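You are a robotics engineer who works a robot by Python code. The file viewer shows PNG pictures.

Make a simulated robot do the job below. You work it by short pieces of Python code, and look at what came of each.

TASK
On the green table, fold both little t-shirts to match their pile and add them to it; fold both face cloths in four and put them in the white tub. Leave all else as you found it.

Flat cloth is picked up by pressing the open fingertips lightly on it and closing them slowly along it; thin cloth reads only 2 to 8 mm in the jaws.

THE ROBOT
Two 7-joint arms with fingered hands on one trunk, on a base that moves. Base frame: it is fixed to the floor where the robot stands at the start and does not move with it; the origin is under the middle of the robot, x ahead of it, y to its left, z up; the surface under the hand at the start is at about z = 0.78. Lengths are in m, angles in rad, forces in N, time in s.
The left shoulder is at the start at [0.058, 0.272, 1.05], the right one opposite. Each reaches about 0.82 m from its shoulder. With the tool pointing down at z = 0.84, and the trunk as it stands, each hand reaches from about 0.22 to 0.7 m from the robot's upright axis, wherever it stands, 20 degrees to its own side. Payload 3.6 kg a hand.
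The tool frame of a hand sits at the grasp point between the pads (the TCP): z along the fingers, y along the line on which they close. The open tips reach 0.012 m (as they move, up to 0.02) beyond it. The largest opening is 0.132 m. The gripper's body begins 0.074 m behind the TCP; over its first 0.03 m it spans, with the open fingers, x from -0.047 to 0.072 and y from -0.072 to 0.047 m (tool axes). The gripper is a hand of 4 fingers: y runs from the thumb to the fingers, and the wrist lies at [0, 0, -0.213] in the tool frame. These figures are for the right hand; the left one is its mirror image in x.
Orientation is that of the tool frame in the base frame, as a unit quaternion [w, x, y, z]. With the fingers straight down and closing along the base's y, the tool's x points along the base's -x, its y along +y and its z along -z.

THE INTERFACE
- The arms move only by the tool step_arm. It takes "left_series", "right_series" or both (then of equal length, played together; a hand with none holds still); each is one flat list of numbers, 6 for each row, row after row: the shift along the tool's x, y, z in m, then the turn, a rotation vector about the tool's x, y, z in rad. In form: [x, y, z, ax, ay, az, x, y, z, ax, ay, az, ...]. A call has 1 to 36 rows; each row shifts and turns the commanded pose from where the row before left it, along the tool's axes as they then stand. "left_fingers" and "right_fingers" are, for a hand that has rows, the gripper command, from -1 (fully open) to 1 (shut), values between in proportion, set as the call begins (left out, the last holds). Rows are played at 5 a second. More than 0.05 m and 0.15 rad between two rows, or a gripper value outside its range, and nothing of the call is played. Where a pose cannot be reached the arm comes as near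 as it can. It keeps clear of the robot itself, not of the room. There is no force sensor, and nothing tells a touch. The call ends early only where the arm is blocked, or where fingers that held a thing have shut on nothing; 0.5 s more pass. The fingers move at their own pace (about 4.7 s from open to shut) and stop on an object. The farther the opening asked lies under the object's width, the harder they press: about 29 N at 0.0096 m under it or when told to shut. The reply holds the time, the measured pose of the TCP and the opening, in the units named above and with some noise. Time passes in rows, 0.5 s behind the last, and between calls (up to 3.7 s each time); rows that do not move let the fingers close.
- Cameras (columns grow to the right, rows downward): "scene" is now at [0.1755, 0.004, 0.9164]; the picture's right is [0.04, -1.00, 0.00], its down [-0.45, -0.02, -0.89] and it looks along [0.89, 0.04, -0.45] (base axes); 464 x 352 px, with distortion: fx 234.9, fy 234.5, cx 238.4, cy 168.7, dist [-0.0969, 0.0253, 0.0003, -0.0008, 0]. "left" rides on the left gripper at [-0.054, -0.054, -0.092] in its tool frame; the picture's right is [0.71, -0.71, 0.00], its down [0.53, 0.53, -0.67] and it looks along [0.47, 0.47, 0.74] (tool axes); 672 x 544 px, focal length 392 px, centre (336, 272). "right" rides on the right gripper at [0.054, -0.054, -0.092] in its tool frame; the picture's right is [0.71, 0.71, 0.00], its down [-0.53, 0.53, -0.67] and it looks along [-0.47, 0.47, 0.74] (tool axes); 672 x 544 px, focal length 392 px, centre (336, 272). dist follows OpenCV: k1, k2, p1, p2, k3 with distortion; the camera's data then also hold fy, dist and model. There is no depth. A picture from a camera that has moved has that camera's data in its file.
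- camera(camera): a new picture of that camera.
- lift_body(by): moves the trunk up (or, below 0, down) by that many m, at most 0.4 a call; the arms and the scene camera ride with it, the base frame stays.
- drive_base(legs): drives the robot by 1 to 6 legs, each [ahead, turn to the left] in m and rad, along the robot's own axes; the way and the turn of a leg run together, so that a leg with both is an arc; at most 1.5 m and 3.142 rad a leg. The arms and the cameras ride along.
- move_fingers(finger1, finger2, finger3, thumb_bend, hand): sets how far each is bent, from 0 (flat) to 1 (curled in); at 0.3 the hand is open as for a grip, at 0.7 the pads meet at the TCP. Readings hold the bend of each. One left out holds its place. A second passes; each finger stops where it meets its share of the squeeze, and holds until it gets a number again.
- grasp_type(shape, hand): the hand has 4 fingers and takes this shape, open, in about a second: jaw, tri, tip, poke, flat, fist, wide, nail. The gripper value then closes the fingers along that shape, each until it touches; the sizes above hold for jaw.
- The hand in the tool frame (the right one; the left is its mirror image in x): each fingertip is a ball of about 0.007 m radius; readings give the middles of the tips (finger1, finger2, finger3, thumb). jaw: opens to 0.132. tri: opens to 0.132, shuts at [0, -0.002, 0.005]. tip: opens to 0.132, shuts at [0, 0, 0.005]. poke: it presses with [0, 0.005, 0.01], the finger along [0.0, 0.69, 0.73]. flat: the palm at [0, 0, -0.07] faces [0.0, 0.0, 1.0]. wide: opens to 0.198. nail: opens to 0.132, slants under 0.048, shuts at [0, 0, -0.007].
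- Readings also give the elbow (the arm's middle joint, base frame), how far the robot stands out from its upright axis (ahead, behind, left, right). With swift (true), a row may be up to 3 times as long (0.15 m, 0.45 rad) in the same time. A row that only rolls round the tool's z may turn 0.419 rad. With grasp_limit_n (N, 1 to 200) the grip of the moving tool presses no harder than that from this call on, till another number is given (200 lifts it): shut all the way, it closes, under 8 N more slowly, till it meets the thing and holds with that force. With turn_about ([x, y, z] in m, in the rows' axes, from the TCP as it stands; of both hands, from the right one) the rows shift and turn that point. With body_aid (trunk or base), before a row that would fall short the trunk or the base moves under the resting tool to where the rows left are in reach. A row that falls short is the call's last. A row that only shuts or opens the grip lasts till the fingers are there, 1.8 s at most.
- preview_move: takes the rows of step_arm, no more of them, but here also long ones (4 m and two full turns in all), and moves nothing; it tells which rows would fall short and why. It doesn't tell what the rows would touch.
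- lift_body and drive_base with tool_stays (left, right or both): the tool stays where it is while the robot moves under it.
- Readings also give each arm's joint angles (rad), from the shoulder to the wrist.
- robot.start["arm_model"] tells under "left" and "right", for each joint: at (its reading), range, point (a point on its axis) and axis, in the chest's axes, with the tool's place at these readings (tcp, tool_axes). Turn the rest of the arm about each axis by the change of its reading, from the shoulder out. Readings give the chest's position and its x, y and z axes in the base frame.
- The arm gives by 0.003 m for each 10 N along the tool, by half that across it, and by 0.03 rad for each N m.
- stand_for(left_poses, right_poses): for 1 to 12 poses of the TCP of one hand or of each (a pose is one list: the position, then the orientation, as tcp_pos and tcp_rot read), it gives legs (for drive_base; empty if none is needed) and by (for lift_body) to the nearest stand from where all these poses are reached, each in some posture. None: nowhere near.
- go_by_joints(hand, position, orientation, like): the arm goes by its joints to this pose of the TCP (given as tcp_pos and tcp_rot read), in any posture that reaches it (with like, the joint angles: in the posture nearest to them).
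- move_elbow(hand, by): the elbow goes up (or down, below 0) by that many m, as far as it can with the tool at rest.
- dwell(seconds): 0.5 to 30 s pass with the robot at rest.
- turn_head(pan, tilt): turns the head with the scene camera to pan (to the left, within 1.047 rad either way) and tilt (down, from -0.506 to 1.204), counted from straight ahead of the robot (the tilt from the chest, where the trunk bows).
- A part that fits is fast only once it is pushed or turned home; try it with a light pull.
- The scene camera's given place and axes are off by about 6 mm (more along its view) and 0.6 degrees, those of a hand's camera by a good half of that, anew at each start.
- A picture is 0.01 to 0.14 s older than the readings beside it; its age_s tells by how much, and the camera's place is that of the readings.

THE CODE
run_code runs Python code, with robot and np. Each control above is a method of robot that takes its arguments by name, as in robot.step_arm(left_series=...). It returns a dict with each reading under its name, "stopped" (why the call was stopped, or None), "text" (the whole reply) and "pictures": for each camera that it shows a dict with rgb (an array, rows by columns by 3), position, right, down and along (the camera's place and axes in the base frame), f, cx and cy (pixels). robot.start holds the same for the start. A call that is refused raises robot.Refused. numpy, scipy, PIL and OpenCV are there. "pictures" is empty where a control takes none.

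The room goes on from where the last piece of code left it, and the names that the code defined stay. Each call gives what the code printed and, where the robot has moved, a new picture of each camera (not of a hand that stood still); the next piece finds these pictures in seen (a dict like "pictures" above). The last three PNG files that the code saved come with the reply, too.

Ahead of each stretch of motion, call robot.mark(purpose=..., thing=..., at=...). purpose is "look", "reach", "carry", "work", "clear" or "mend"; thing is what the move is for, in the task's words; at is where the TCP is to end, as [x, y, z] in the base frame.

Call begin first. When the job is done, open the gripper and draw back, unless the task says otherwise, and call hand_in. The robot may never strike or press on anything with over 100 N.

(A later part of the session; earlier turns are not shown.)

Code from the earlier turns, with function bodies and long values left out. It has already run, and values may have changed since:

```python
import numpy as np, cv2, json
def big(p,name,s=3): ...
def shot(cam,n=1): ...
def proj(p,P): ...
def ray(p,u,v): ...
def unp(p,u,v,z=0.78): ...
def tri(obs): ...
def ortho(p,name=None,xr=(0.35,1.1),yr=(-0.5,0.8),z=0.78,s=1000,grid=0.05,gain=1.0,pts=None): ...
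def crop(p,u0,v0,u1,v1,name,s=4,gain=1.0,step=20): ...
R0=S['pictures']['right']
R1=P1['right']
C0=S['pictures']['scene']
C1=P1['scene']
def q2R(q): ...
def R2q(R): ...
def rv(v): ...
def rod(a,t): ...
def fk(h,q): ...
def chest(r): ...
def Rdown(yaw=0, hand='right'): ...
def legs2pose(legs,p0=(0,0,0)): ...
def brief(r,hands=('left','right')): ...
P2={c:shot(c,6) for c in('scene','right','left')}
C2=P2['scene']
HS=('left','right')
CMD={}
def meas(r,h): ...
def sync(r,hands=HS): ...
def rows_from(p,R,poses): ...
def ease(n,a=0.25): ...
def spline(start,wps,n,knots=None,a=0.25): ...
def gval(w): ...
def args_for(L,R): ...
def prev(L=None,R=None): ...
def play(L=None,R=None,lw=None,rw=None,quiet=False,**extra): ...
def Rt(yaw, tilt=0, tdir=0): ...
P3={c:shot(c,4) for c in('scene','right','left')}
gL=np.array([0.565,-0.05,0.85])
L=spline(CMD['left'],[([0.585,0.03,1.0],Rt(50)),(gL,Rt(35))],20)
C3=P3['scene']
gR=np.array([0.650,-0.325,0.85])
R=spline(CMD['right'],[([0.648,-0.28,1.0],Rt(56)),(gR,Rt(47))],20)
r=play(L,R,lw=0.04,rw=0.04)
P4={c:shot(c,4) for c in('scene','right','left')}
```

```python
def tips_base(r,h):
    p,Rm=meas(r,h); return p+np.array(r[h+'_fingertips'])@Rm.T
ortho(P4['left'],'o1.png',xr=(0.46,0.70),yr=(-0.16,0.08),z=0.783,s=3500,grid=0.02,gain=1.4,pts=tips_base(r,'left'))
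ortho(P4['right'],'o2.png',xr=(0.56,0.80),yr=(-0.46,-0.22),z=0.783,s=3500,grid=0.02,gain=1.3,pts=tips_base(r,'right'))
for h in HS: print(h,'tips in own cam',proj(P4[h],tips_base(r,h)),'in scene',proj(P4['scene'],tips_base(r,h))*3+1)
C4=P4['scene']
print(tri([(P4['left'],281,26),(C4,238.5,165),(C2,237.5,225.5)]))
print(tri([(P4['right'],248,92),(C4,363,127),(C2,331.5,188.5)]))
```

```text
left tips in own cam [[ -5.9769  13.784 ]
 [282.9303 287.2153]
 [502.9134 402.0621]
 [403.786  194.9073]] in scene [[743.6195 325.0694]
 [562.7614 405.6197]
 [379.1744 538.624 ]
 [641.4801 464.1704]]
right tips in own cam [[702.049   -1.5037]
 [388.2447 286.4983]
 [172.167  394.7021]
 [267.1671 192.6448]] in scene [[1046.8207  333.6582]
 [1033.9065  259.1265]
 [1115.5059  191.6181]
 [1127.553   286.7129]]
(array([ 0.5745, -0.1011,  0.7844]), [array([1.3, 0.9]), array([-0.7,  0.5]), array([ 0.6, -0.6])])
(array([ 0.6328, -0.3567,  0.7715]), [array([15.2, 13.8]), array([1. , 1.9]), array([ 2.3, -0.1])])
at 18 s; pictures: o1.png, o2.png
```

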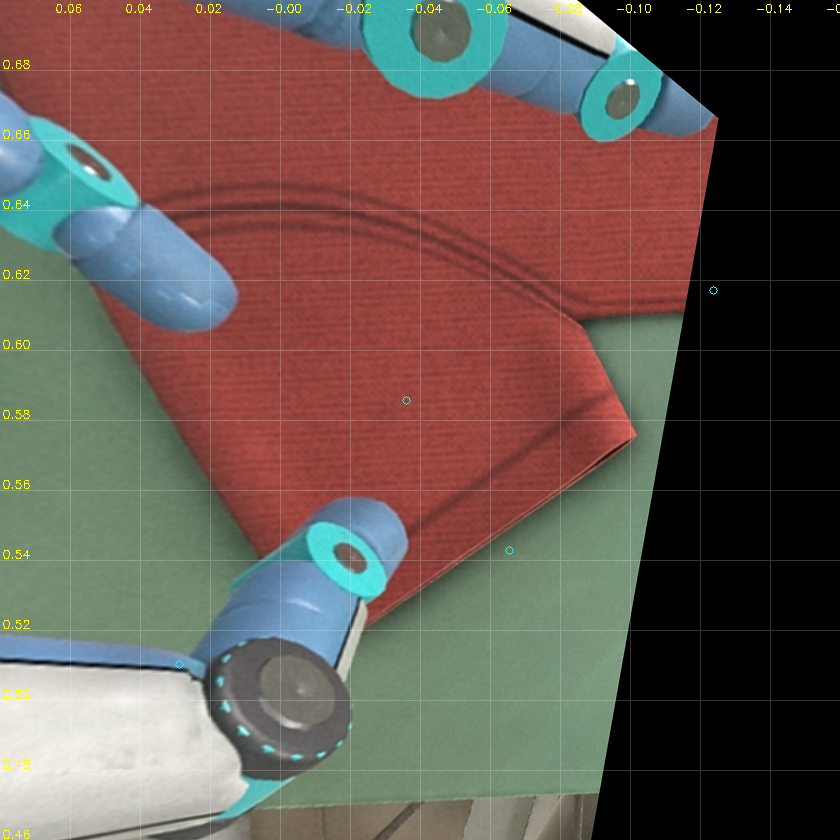

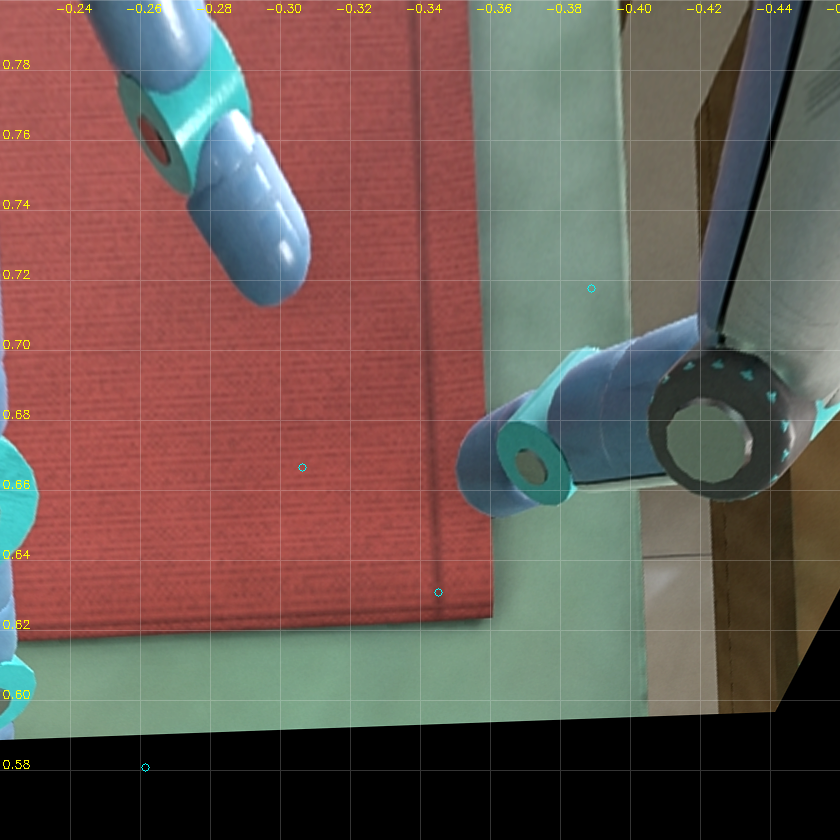

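```python
from scipy.optimize import least_squares
from scipy import ndimage as ndi
def edge_pts(p,step=3):
    im=cv2.GaussianBlur(p['rgb'].astype(np.float32),(0,0),0.8); s=im.sum(2)+1
    rch=(im[...,0]-im[...,1])/s
    red=(rch>0.2)&(np.abs(im[...,1]-im[...,2])/s<0.07); green=(rch<-0.025)&(im[...,1]>im[...,2]*1.02)
    k=7 if 'dist' in p else 9
    ok=(cv2.dilate(red.astype(np.uint8),np.ones((k,k)))>0)&(cv2.dilate(green.astype(np.uint8),np.ones((k,k)))>0)
    f=im[...,0]-im[...,1]
    rv_=ndi.gaussian_filter(f*red,4)/(ndi.gaussian_filter(red*1.,4)+1e-6); gv=ndi.gaussian_filter(f*green,4)/(ndi.gaussian_filter(green*1.,4)+1e-6)
    g=f-(np.minimum(ndi.maximum_filter(f,k),200)+ndi.minimum_filter(f,k))/2
    pts=[]
    a,b=g[:,:-1],g[:,1:]; m=(a*b<0)&ok[:,:-1]&(np.abs(a-b)>3); v,u=np.nonzero(m); pts+=list(zip(u+a[m]/(a[m]-b[m]),v))
    a,b=g[:-1],g[1:]; m=(a*b<0)&ok[:-1]&(np.abs(a-b)>3); v,u=np.nonzero(m); pts+=list(zip(u,v+a[m]/(a[m]-b[m])))
    return np.array(pts,float)[::step]
def normpts(p,uv):
    x=(uv[:,0]-p['cx'])/p['f']; y=(uv[:,1]-p['cy'])/p.get('fy',p['f']); xy=np.stack([x,y],1)
    if 'dist' in p: xy=cv2.undistortPointsIter(xy[:,None,:],np.eye(3),np.array(p['dist']),None,None,(3,30,1e-9))[:,0] if hasattr(cv2,'undistortPointsIter') else cv2.undistortPoints(xy[:,None,:],np.eye(3),np.array(p['dist']))[:,0]
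    return np.c_[xy,np.ones(len(xy))]
def corr(p,c):
    Rc=np.stack([p['right'],p['down'],p['along']],1); q=dict(p)
    q['position']=p['position']+Rc@c[:3]; R2=Rc@rv(c[3:]); q['right'],q['down'],q['along']=R2.T; return q
def back(p,n,z):
    d=n@np.stack([p['right'],p['down'],p['along']]); t=(z-p['position'][2])/d[:,2]; return p['position']+d*t[:,None],t
V0=np.array([[0.72,0.095],[0.63,0.052],[0.517,-0.018],[0.577,-0.104],[0.611,-0.088],[0.625,-0.353],[0.961,-0.338],[0.95,-0.074],[0.995,-0.086],[1.045,0.003],[0.915,0.07],[0.84,0.097]])
def segd(X,V):
    A=V[:-1];B=V[1:];d=B-A;Ln=np.linalg.norm(d,axis=1);u=d/Ln[:,None]
    w=X[:,None,:2]-A; t=(w*u).sum(2); n=w[...,0]*u[:,1]-w[...,1]*u[:,0]; return t,n,Ln
views=[('scene',C0),('scene',C1),('scene',C2),('scene',C3),('right',R0),('right',R1),('right',P2['right']),('right',P3['right']),('right',P4['right']),('left',P4['left'])]
OB=[]
for cam,p in views:
    uv=edge_pts(p); n=normpts(p,uv); X,t=back(p,n,0.783); tt,nn,Ln=segd(X,V0)
    cost=np.where((tt>0.012)&(tt<Ln-0.012),np.abs(nn),9); j=cost.argmin(1); k=cost.min(1)<0.016
    idx=np.nonzero(k)[0]; idx=idx[::max(1,len(idx)//100)]
    OB.append((cam,p,n[idx],j[idx])); print(cam,len(idx))
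r4=r
TO=[('left',P4['left'],tips_base(r4,'left')[[1,3]],[[270,297],[383,203]],3),('right',P4['right'],tips_base(r4,'right')[[1,3]],[[382,289],[252,190]],3),
    ('scene',C4,tips_base(r4,'left'),(np.array([[738,315],[553,392],[372,523],[637,455]])-1)/3,1.5),('scene',C4,tips_base(r4,'right')[[0,3]],(np.array([[1032,337],[1115,293]])-1)/3,1.5)]
CI={'scene':0,'left':1,'right':2}
def res(x):
    c=x[:18].reshape(3,6); z=x[18]; V=x[19:].reshape(-1,2); out=[]
    for cam,p,n,j in OB:
        X,t=back(corr(p,c[CI[cam]]),n,z); tt,nn,Ln=segd(X,V); out.append(nn[np.arange(len(j)),j]/(0.001+t/p['f']*1.0)*0.3)
    for cam,p,X,uv,sg in TO: out.append(((proj(corr(p,c[CI[cam]]),X)-np.array(uv))/sg).ravel())
    out.append((c/np.array([[.005,.005,.008,.01,.01,.01],[.003,.003,.004,.006,.006,.006],[.003,.003,.004,.006,.006,.006]])).ravel()); out.append((V-V0).ravel()/0.02)
    return np.concatenate(out)
sol=least_squares(res,np.r_[np.zeros(18),0.783,V0.ravel()],loss='soft_l1')
CAL={k:sol.x[:18].reshape(3,6)[i] for k,i in CI.items()}; print(CAL,sol.x[18]); VR=sol.x[19:].reshape(-1,2); print(VR)
for cam,p,n,j in OB:
    X,t=back(corr(p,CAL[cam]),n,sol.x[18]); tt,nn,Ln=segd(X,VR); print(cam,np.median(np.abs(nn[np.arange(len(j)),j])).round(4))
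for cam,p,X,uv,sg in TO: print(cam,(proj(corr(p,CAL[cam]),X)-np.array(uv)).round(1).ravel())
```

```text
scene 23
scene 140
scene 177
scene 184
right 164
right 164
right 104
right 143
right 108
left 120
{'scene': array([ 0.0006, -0.0016, -0.0027, -0.0099,  0.0117, -0.0091]), 'left': array([ 0.0043, -0.0016, -0.0062,  0.0047,  0.0003, -0.003 ]), 'right': array([ 0.0036, -0.0006,  0.0034,  0.0072,  0.0043,  0.001 ])} 0.7840667873164768
[[ 0.7187  0.098 ]
 [ 0.612   0.0504]
 [ 0.5083 -0.0155]
 [ 0.5694 -0.1072]
 [ 0.6067 -0.0906]
 [ 0.6236 -0.356 ]
 [ 0.9506 -0.3385]
 [ 0.9371 -0.0758]
 [ 0.9804 -0.0892]
 [ 1.0323  0.0073]
 [ 0.915   0.0669]
 [ 0.8383  0.0916]]
scene 0.0021
scene 0.0006
scene 0.0009
scene 0.0006
right 0.0004
right 0.0006
right 0.0007
right 0.0006
right 0.0006
left 0.0005
left [ 3.1 -4.2  2.8  3.6]
right [-4.7  2.4 -1.8  5.3]
scene [-0.8  2.6  0.7  3.2 -0.2  3.4 -1.4  2. ]
scene [ 1.3 -0.7  0.6 -1.5]
at 18 s; pictures: none, as the robot has not moved
```

```python
_shot=shot
def shot(cam,n=3): return corr(_shot(cam,n),CAL[cam])
def hold(h,n): return [CMD[h]]*n
gL=np.array([0.5465,-0.032,0.792]); gR=np.array([0.644,-0.333,0.792])
L=spline(CMD['left'],[(gL+[0.002,-0.002,0.015],Rt(34)),(gL,Rt(34))],9,a=0.4)
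R=spline(CMD['right'],[(gR+[0,0,0.015],Rt(48)),(gR,Rt(48))],9,a=0.4)
r=play(L,R); print(r['left_bend'],r['right_bend'])
```

```text
left at [ 0.5459 -0.0321  0.7937] err [-0.0006 -0.0001  0.0017] rot [ 0.002 -0.005  0.001] w 0.0405 tips [-0.0001  0.0253  0.0054  0.0004 -0.0269  0.005 ]
right at [ 0.644  -0.3322  0.7969] err [0.     0.0008 0.0049] rot [0.001 0.002 0.001] w 0.0411 tips [-0.0003  0.0248  0.0043 -0.0001 -0.0275  0.0051]
[0.11, 0.58, 0.05, 0.57] [0.07, 0.59, 0.07, 0.57]
at 20 s; pictures: scene, right, left
```

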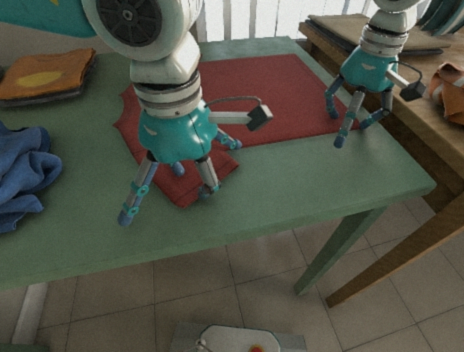

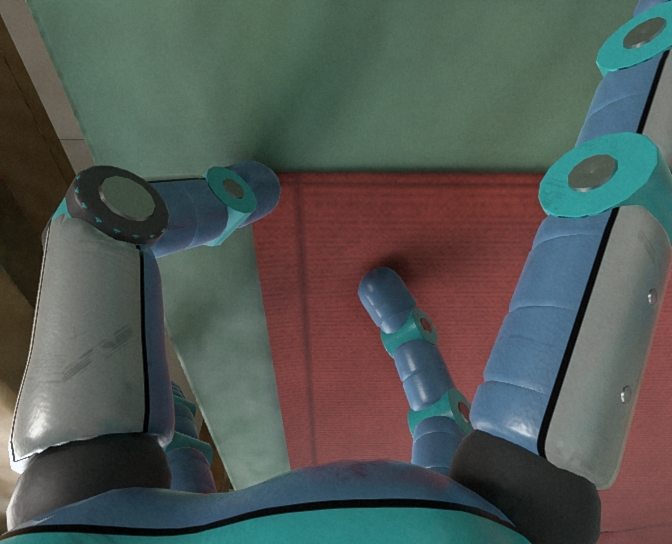

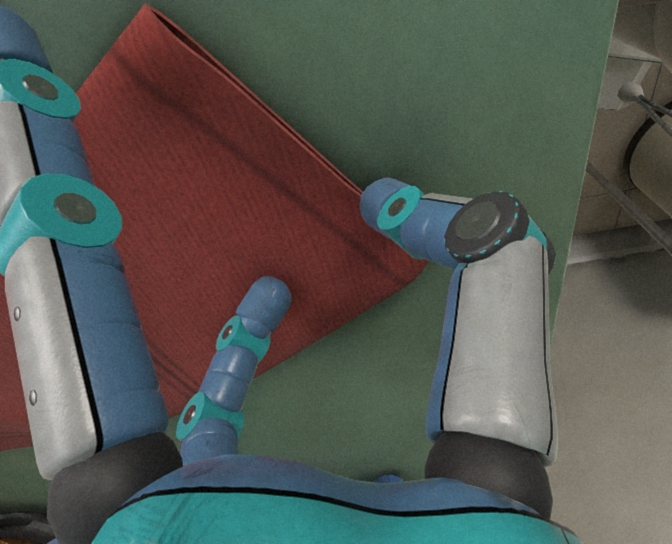

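```python
L=spline(CMD['left'],[(CMD['left'][0]+[0,0,-0.005],CMD['left'][1])],2)
r=play(L,None); print(r['left_bend'])
```

```text
left at [ 0.5463 -0.032   0.7913] err [-0.0002  0.      0.0043] rot [ 0.002 -0.01   0.001] w 0.0422 tips [-0.0001  0.0262  0.004   0.0004 -0.0269  0.005 ]
[0.11, 0.58, 0.05, 0.57]
at 21 s; pictures: scene
```

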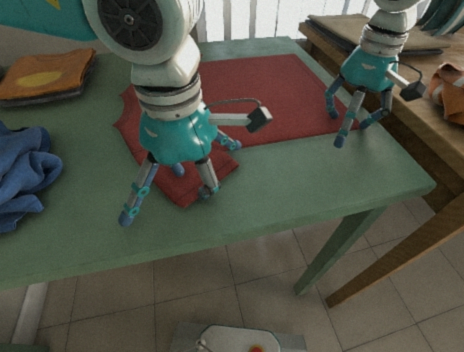

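```python
r=play(hold('left',9),hold('right',9),lw=0,rw=0); print(r['left_bend'],r['right_bend'])
```

```text
left at [ 0.5455 -0.0327  0.7908] err [-0.001  -0.0007  0.0038] rot [-0.    -0.004  0.001] w 0.0092 tips [-0.0001  0.0034  0.0016 -0.0003 -0.0071  0.004 ]
right at [ 0.6442 -0.3319  0.7978] err [0.0002 0.0011 0.0058] rot [0.    0.    0.001] w 0.0 tips [ 0.0004  0.0103  0.005   0.0004 -0.0033  0.006 ]
[0.21, 0.73, 0.27, 0.68] [0.27, 0.68, 0.27, 0.7]
at 26 s; pictures: scene, right, left
```

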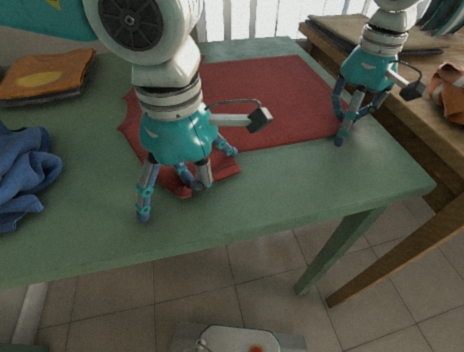

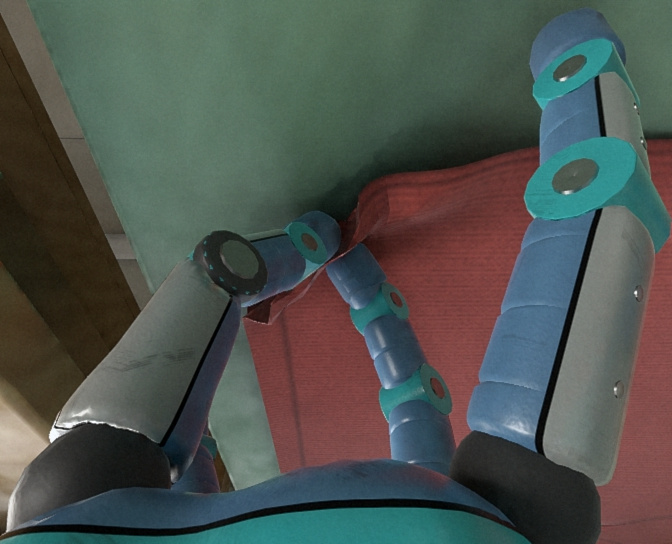

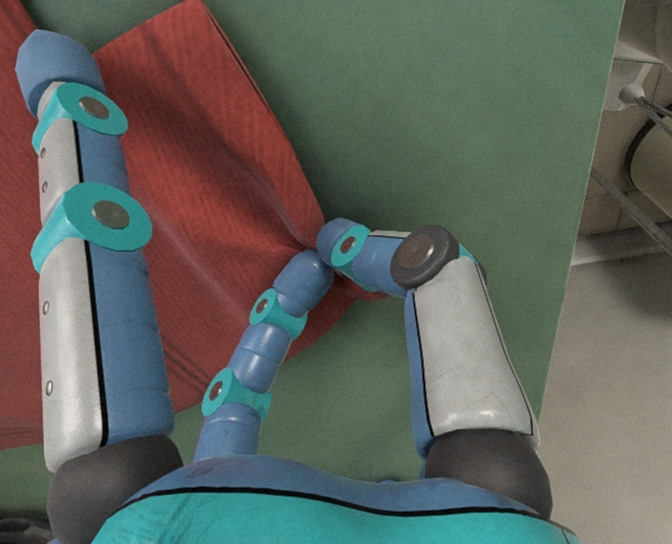

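```python
print(r['left_fingertips'],r['right_fingertips'])
P5={c:shot(c,4) for c in('scene','right','left')}
crop(P5['left'],180,130,480,380,'c1.png',s=4,gain=1.6)
crop(P5['right'],180,130,480,380,'c2.png',s=4,gain=1.6)
crop(P5['scene'],90,60,400,240,'c3.png',s=4,gain=1.7)
```

```text
[[-0.08, 0.0001, 0.0015], [-0.0001, 0.0034, 0.0016], [0.0762, -0.0011, 0.0037], [-0.0003, -0.0071, 0.004]] [[0.0751, 0.0007, 0.0044], [0.0004, 0.0103, 0.005], [-0.0752, 0.0009, 0.0035], [0.0004, -0.0033, 0.006]]
at 26 s; pictures: c1.png, c2.png, c3.png
```

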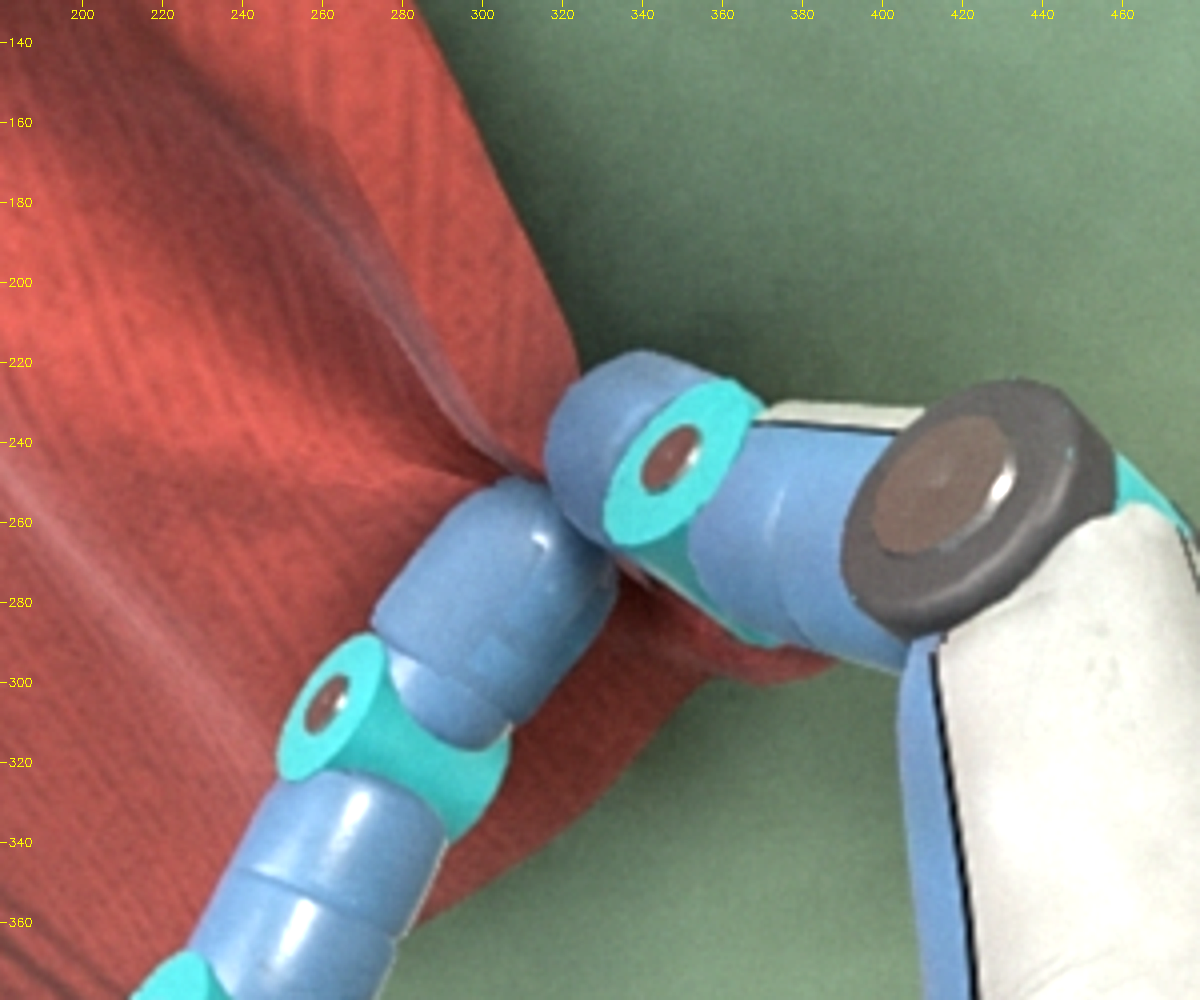

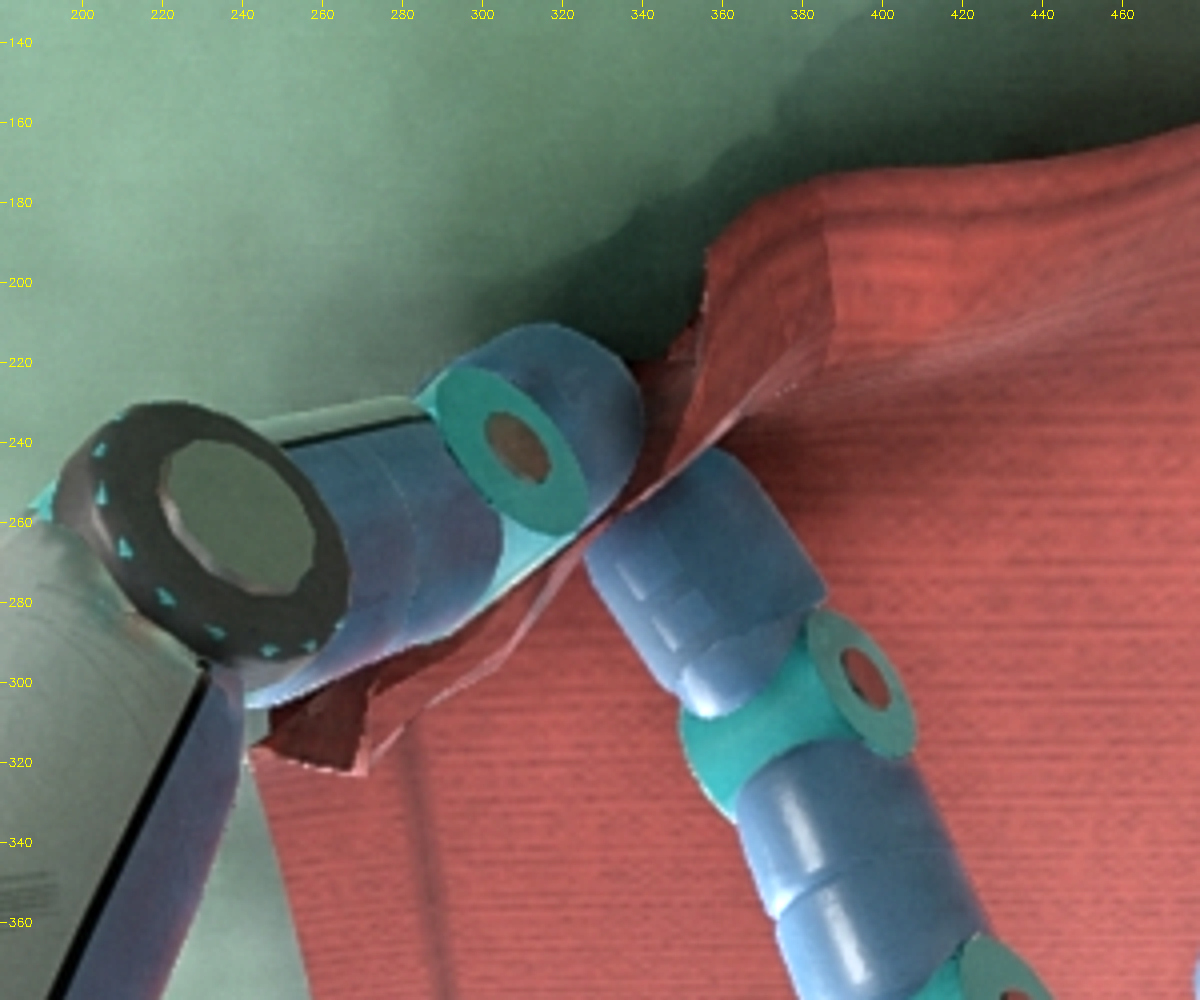

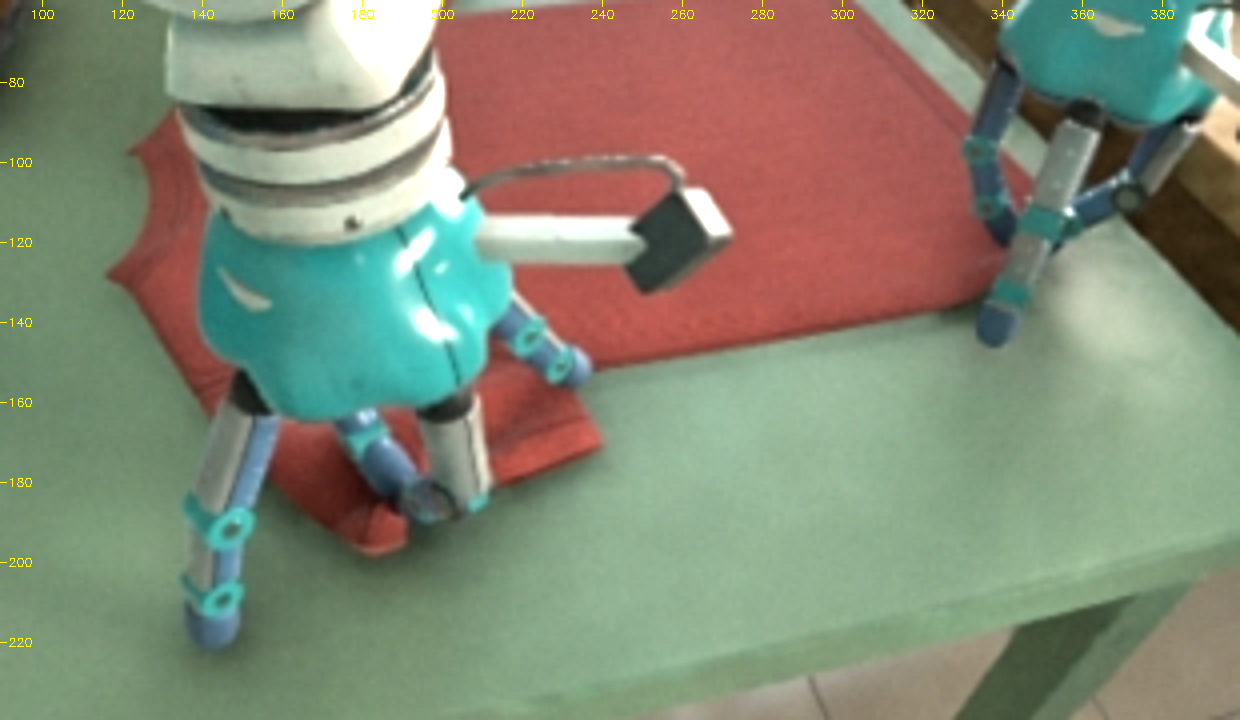

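```python
robot.mark(purpose="work", thing="red t-shirt, draw nearer and fold the near side in", at=[0.46,-0.02,0.82])
dv=np.array([-0.025,0.003,0])
L=spline(CMD['left'],[(np.r_[gL[:2],0.802]+dv*0.2,CMD['left'][1]),(np.r_[gL[:2],0.817]+dv,CMD['left'][1])],5)
R=spline(CMD['right'],[(np.r_[gR[:2],0.805]+dv*0.2,CMD['right'][1]),(np.r_[gR[:2],0.82]+dv,CMD['right'][1])],5)
r=play(L,R); print(r['left_bend'],r['right_bend'])
```

```text
left at [ 0.5216 -0.0293  0.8182] err [ 0.0001 -0.0003  0.0012] rot [ 0.002 -0.005  0.001] w 0.0088 tips [-0.0001  0.0034  0.0016 -0.0003 -0.0071  0.004 ]
right at [ 0.6181 -0.3299  0.8222] err [-0.0009  0.0001  0.0022] rot [-0.001  0.003  0.001] w 0.0 tips [ 0.0004  0.0103  0.005   0.0004 -0.0033  0.006 ]
[0.21, 0.73, 0.27, 0.68] [0.27, 0.68, 0.27, 0.7]
at 28 s; pictures: scene, right, left
```

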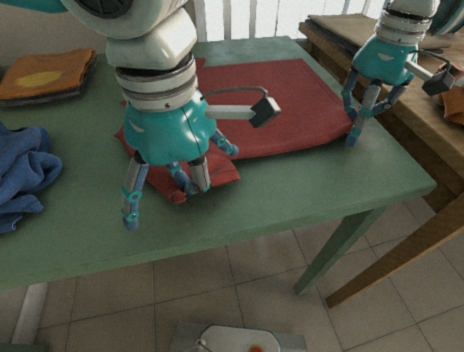

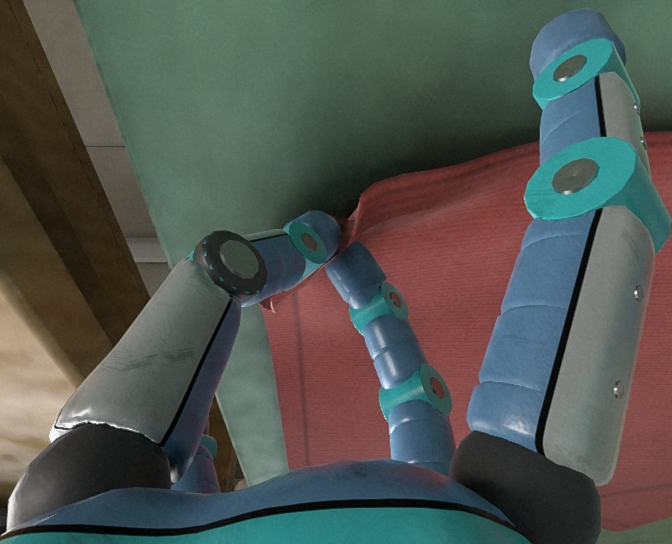

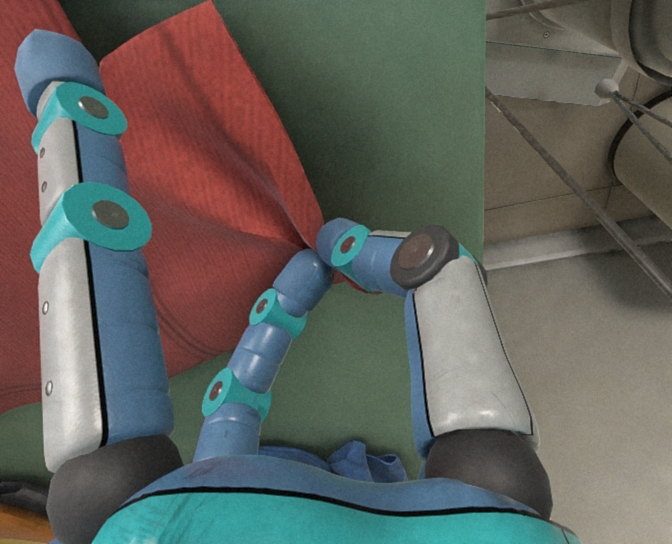

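```python
dv=np.array([-0.075,0.012,0.003])
L=spline(CMD['left'],[(CMD['left'][0]+dv,Rt(34,14,190))],8)
R=spline(CMD['right'],[(CMD['right'][0]+dv,CMD['right'][1])],8)
o=prev(L,R)
if 'every row is in reach' in o['text']:
    r=play(L,R)
    P6={c:shot(c,4) for c in('scene','right','left')}
    ortho(P6['scene'],'o1.png',xr=(0.40,1.1),yr=(-0.45,0.25),z=0.784,s=1500,gain=1.5)
```

```text
left_series 8 max step 0.0127 0.041
right_series 8 max step 0.0127 0.0
every row is in reach
left fingertips at the last pose, as now bent (base frame): [[0.49, -0.085, 0.811], [0.449, -0.015, 0.819], [0.404, 0.045, 0.824], [0.439, -0.022, 0.819]]
right fingertips at the last pose, as now bent (base frame): [[0.487, -0.268, 0.821], [0.55, -0.31, 0.82], [0.599, -0.368, 0.821], [0.541, -0.32, 0.819]]
left at [ 0.4463 -0.0177  0.8213] err [-0.0002 -0.0007  0.0013] rot [-0.001  0.001  0.002] w 0.0088 tips [-0.0009  0.0036 -0.0007 -0.0003 -0.0071  0.004 ]
right at [ 0.5432 -0.318   0.8249] err [-0.0008  0.      0.0019] rot [-0.003  0.003  0.001] w 0.0 tips [ 0.0004  0.0103  0.005   0.0004 -0.0033  0.006 ]
at 33 s; pictures: scene, right, left, o1.png
```

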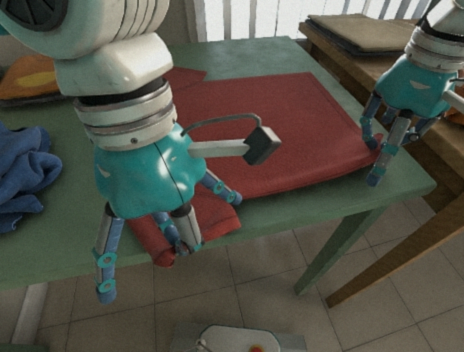

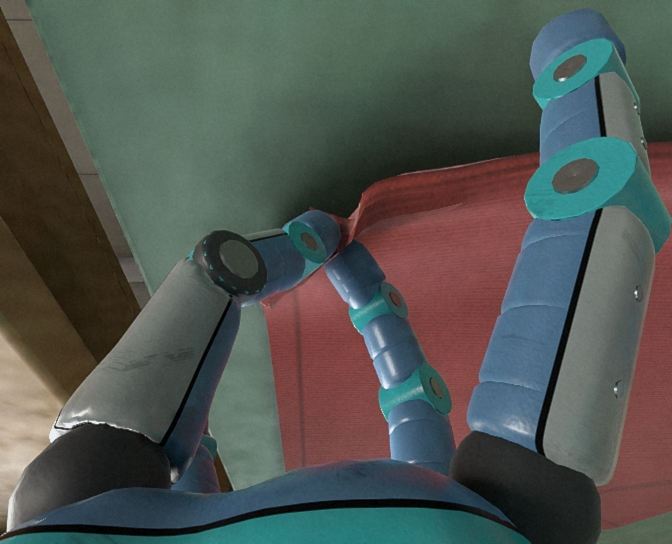

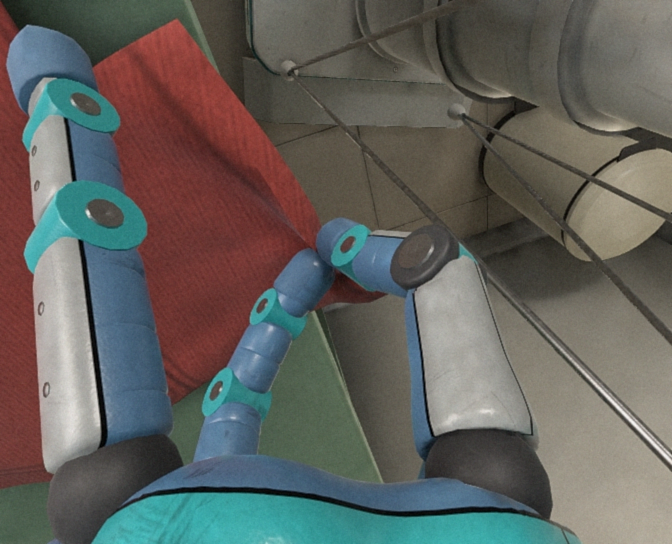

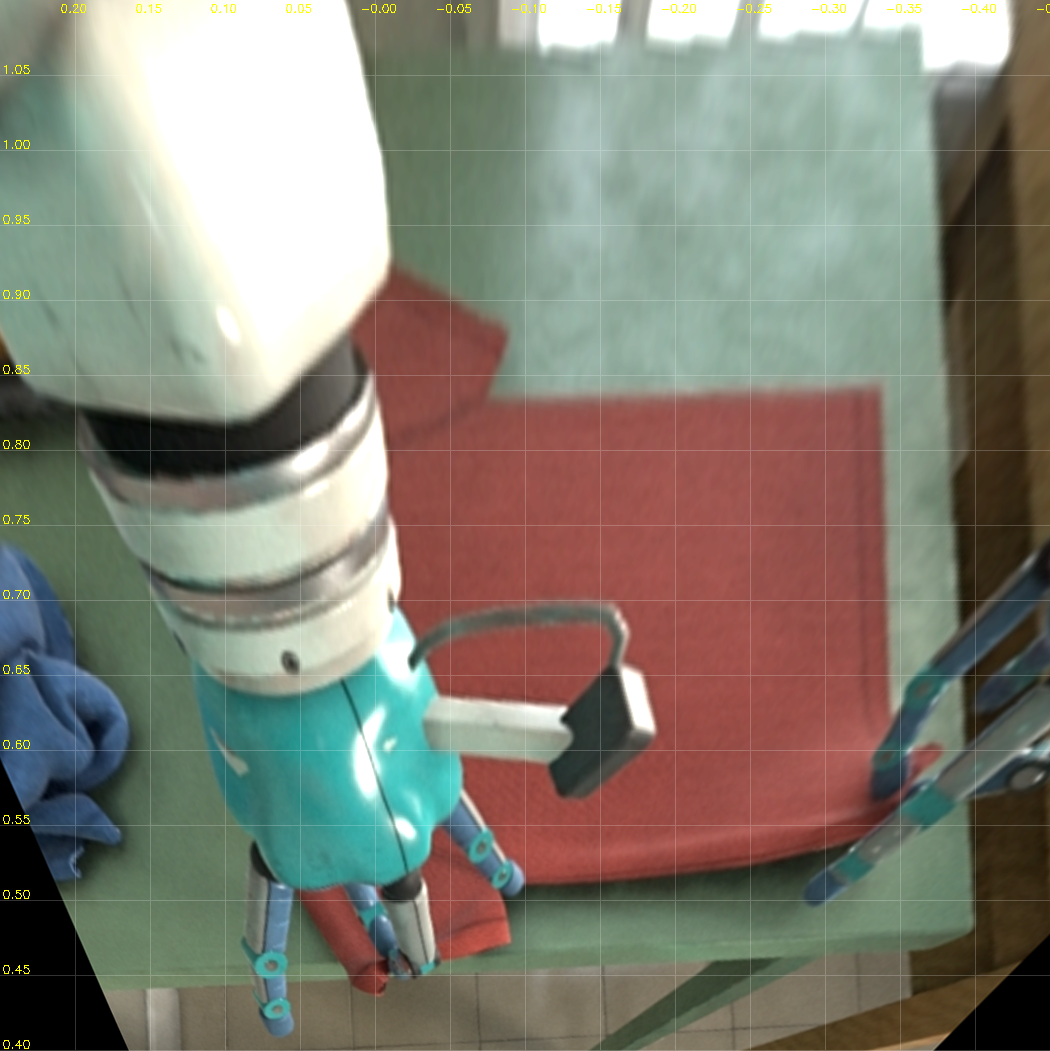

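```python
def fitshirt(ps,V,x0,z=0.784,edges=None,gate=0.015):
    X=np.concatenate([back(p,normpts(p,edge_pts(p)),z)[0] for p in ps]); c=V.mean(0)
    def T(x): return (V-c)@rod(np.array([0,0,1.]),x[2])[:2,:2].T+c+x[:2]
    x=np.array(x0,float)
    for it in range(3):
        tt,nn,Ln=segd(X,T(x)); cost=np.where((tt>0.008)&(tt<Ln-0.008),np.abs(nn),9)
        if edges is not None: cost[:,[i for i in range(len(Ln)) if i not in edges]]=9
        j=cost.argmin(1);k=cost.min(1)<gate
        x=least_squares(lambda x:segd(X[k],T(x))[1][np.arange(k.sum()),j[k]]/0.002,x,loss='soft_l1').x
    return x,T(x)
x,V=fitshirt([P6['scene'],P6['right']],VR,[-0.105,0.005,-0.015],edges=[5,6,7,8]); print(x,V)
robot.mark(purpose="work", thing="red t-shirt, fold the near side in", at=[0.70,-0.02,0.808])
L=spline(CMD['left'],[([0.51,-0.018,0.868],Rt(22,8,185)),([0.578,-0.019,0.905],Rt(2,6,180)),([0.645,-0.02,0.862],Rt(-16,10,165)),([0.70,-0.02,0.810],Rt(-30,16,150))],22,knots=[0,0.25,0.5,0.75,1])
R=spline(CMD['right'],[([0.563,-0.319,0.84],Rt(27)),([0.588,-0.319,0.85],Rt(2,6,180)),([0.613,-0.318,0.838],Rt(-22,15,158)),([0.632,-0.317,0.812],Rt(-42,24,138))],22,knots=[0,0.25,0.5,0.75,1])
o=prev(L,R)
```

```text
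[-0.102   0.0051 -0.0287] [[ 0.6213  0.1046]
 [ 0.5133  0.0601]
 [ 0.4078 -0.0028]
 [ 0.4661 -0.0962]
 [ 0.5039 -0.0806]
 [ 0.5132 -0.3464]
 [ 0.8406 -0.3383]
 [ 0.8346 -0.0753]
 [ 0.8776 -0.09  ]
 [ 0.9322  0.005 ]
 [ 0.8167  0.0679]
 [ 0.7407  0.0948]]
left_series 22 max step 0.0212 0.085
right_series 22 max step 0.0073 0.109
every row is in reach
left fingertips at the last pose, as now bent (base frame): [[0.659, -0.091, 0.809], [0.703, -0.022, 0.81], [0.737, 0.046, 0.807], [0.692, -0.016, 0.81]]
right fingertips at the last pose, as now bent (base frame): [[0.68, -0.26, 0.81], [0.636, -0.321, 0.805], [0.58, -0.371, 0.81], [0.628, -0.313, 0.809]]
at 33 s; pictures: scene
```

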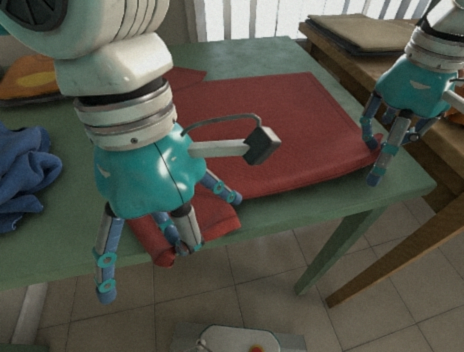

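```python
r=play(L,R)
P7={c:shot(c,4) for c in('scene','right','left')}
ortho(P7['scene'],'o1.png',xr=(0.45,1.0),yr=(-0.45,0.2),z=0.787,s=1800,gain=1.5)
big(P7['scene'],'s1.png')
```

```text
left at [ 0.7002 -0.0204  0.8116] err [ 0.0002 -0.0004  0.0016] rot [-0.003 -0.001 -0.   ] w 0.0085 tips [-0.0008  0.003   0.0001 -0.0003 -0.0071  0.004 ]
right at [ 0.6318 -0.3164  0.8136] err [-0.0002  0.0006  0.0016] rot [0.    0.    0.003] w 0.0 tips [ 0.0002  0.0087  0.0044  0.0004 -0.0033  0.006 ]
at 38 s; pictures: scene, right, left, o1.png, s1.png
```

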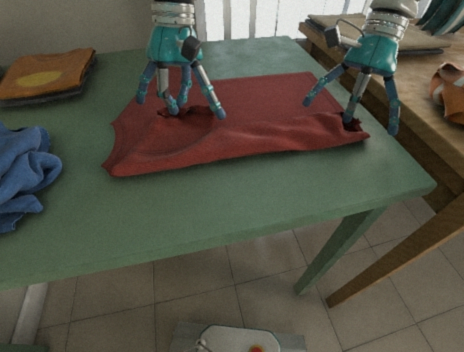

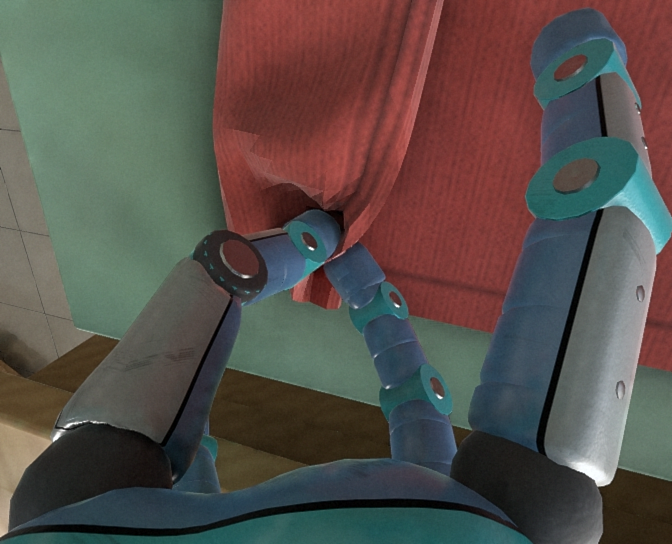

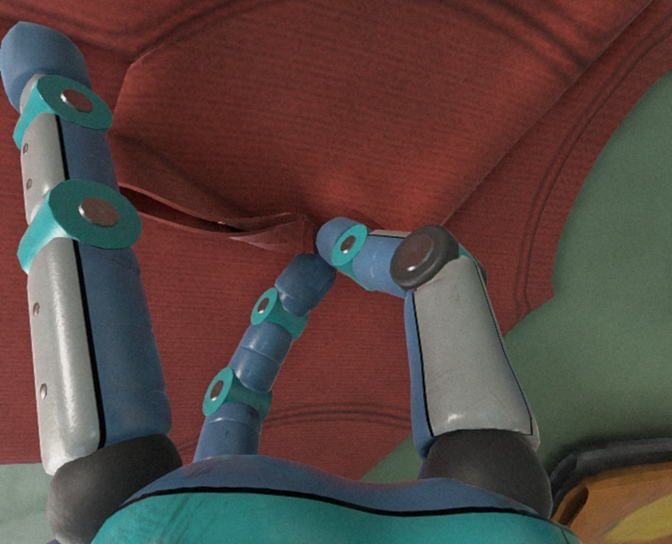

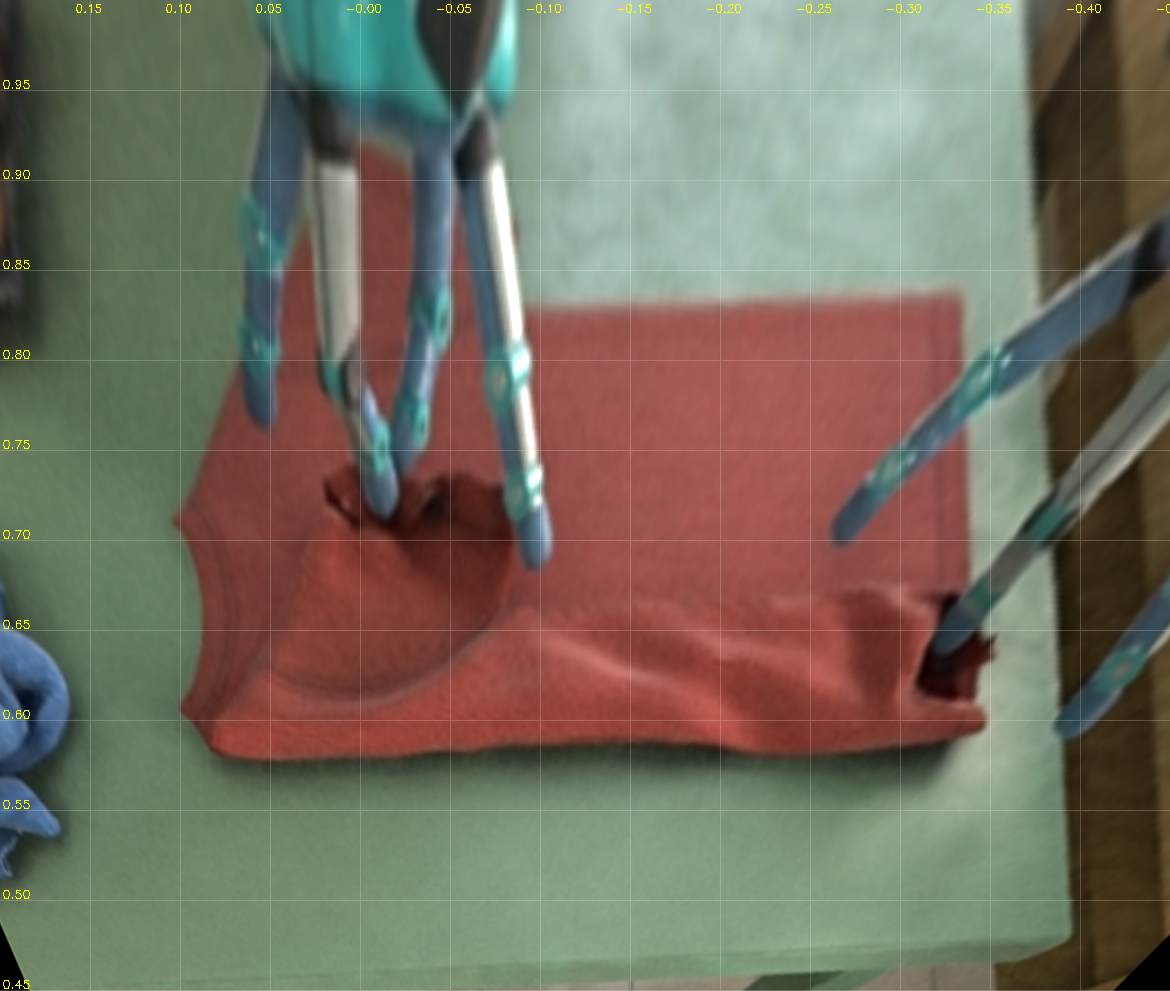

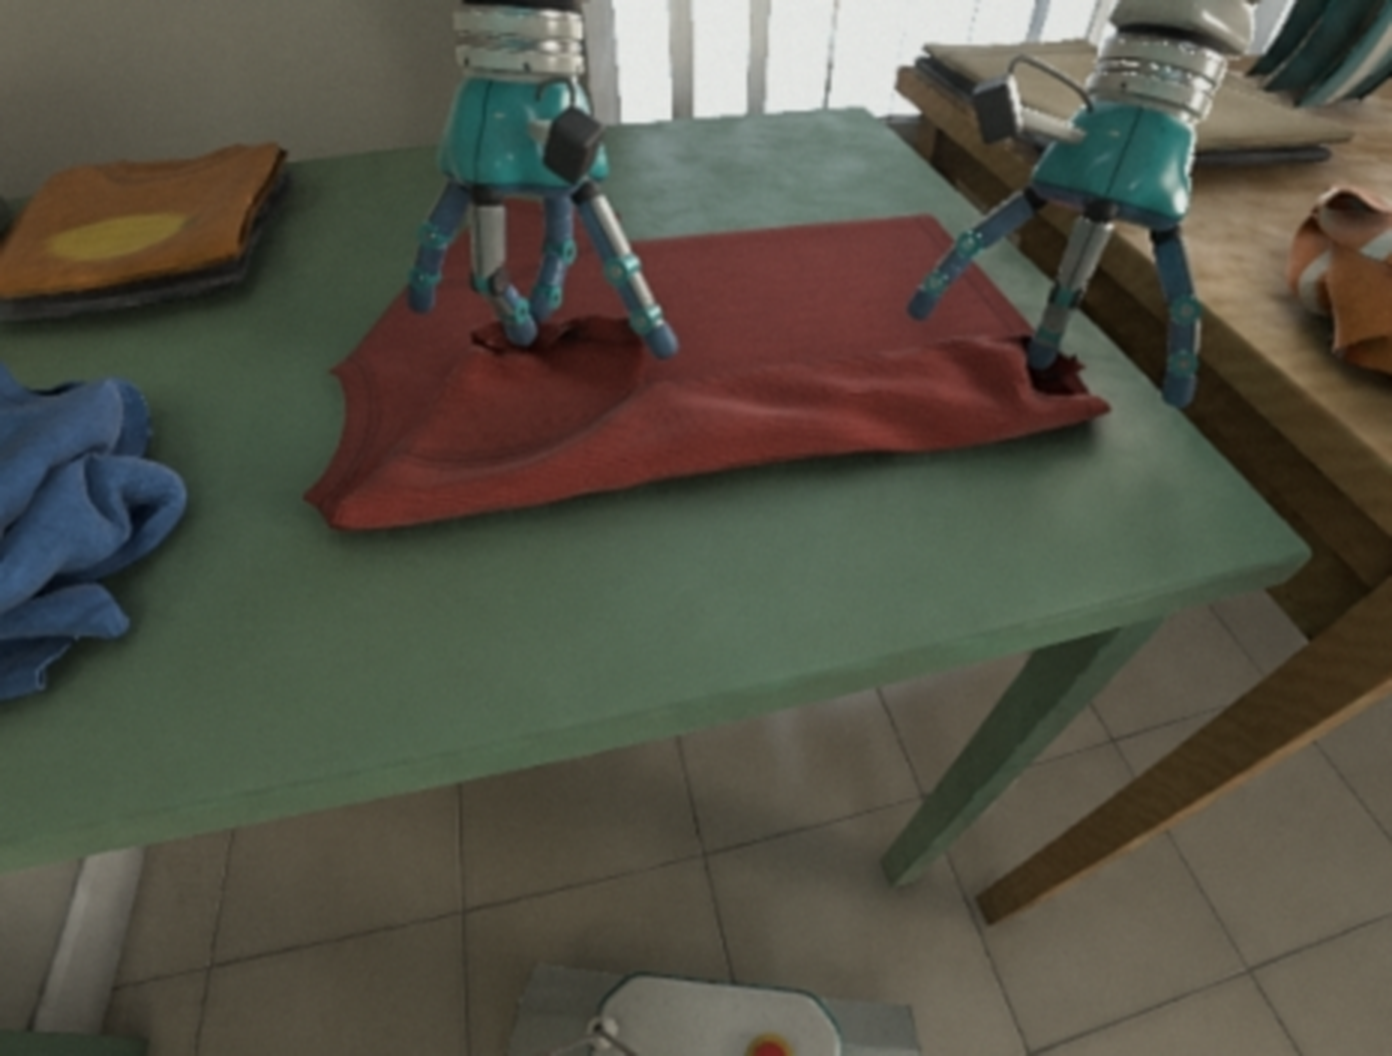

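```python
robot.mark(purpose="clear", thing="red t-shirt, near fold", at=[0.745,-0.04,0.87])
L=spline(CMD['left'],[([0.696,-0.019,0.808],CMD['left'][1])],5)
R=spline(CMD['right'],[([0.634,-0.325,0.809],CMD['right'][1])],5)
L+=spline(L[-1],[([0.725,-0.034,0.82],Rt(-30,8,150)),([0.745,-0.04,0.87],Rt(-30))],9)
R+=spline(R[-1],[([0.658,-0.342,0.83],Rt(-42,14,138)),([0.69,-0.335,0.87],Rt(-44))],9)
o=prev(L,R)
if 'every row is in reach' in o['text']:
    r=play(L,R,lw=0.04,rw=0.04)
    P8={c:shot(c,4) for c in('scene','right','left')}
    ortho(P8['scene'],'o1.png',xr=(0.45,1.0),yr=(-0.45,0.2),z=0.787,s=1800,gain=1.5)
    big(P8['scene'],'s1.png')
```

```text
left_series 14 max step 0.0153 0.049
right_series 14 max step 0.0132 0.063
every row is in reach
left fingertips at the last pose, as now bent (base frame): [[0.704, -0.112, 0.87], [0.748, -0.042, 0.871], [0.783, 0.026, 0.867], [0.738, -0.036, 0.867]]
right fingertips at the last pose, as now bent (base frame): [[0.741, -0.28, 0.868], [0.696, -0.341, 0.868], [0.637, -0.388, 0.868], [0.687, -0.332, 0.866]]
left at [ 0.745  -0.0399  0.8718] err [0.     0.0001 0.0018] rot [-0.001  0.002  0.   ] w 0.0408 tips [ 0.0002  0.0269  0.005   0.0001 -0.0269  0.005 ]
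right at [ 0.6901 -0.3343  0.8718] err [0.0001 0.0007 0.0018] rot [0.002 0.001 0.003] w 0.0408 tips [ 0.0002  0.0268  0.0047 -0.0002 -0.0268  0.0058]
at 42 s; pictures: scene, right, left, o1.png, s1.png
```

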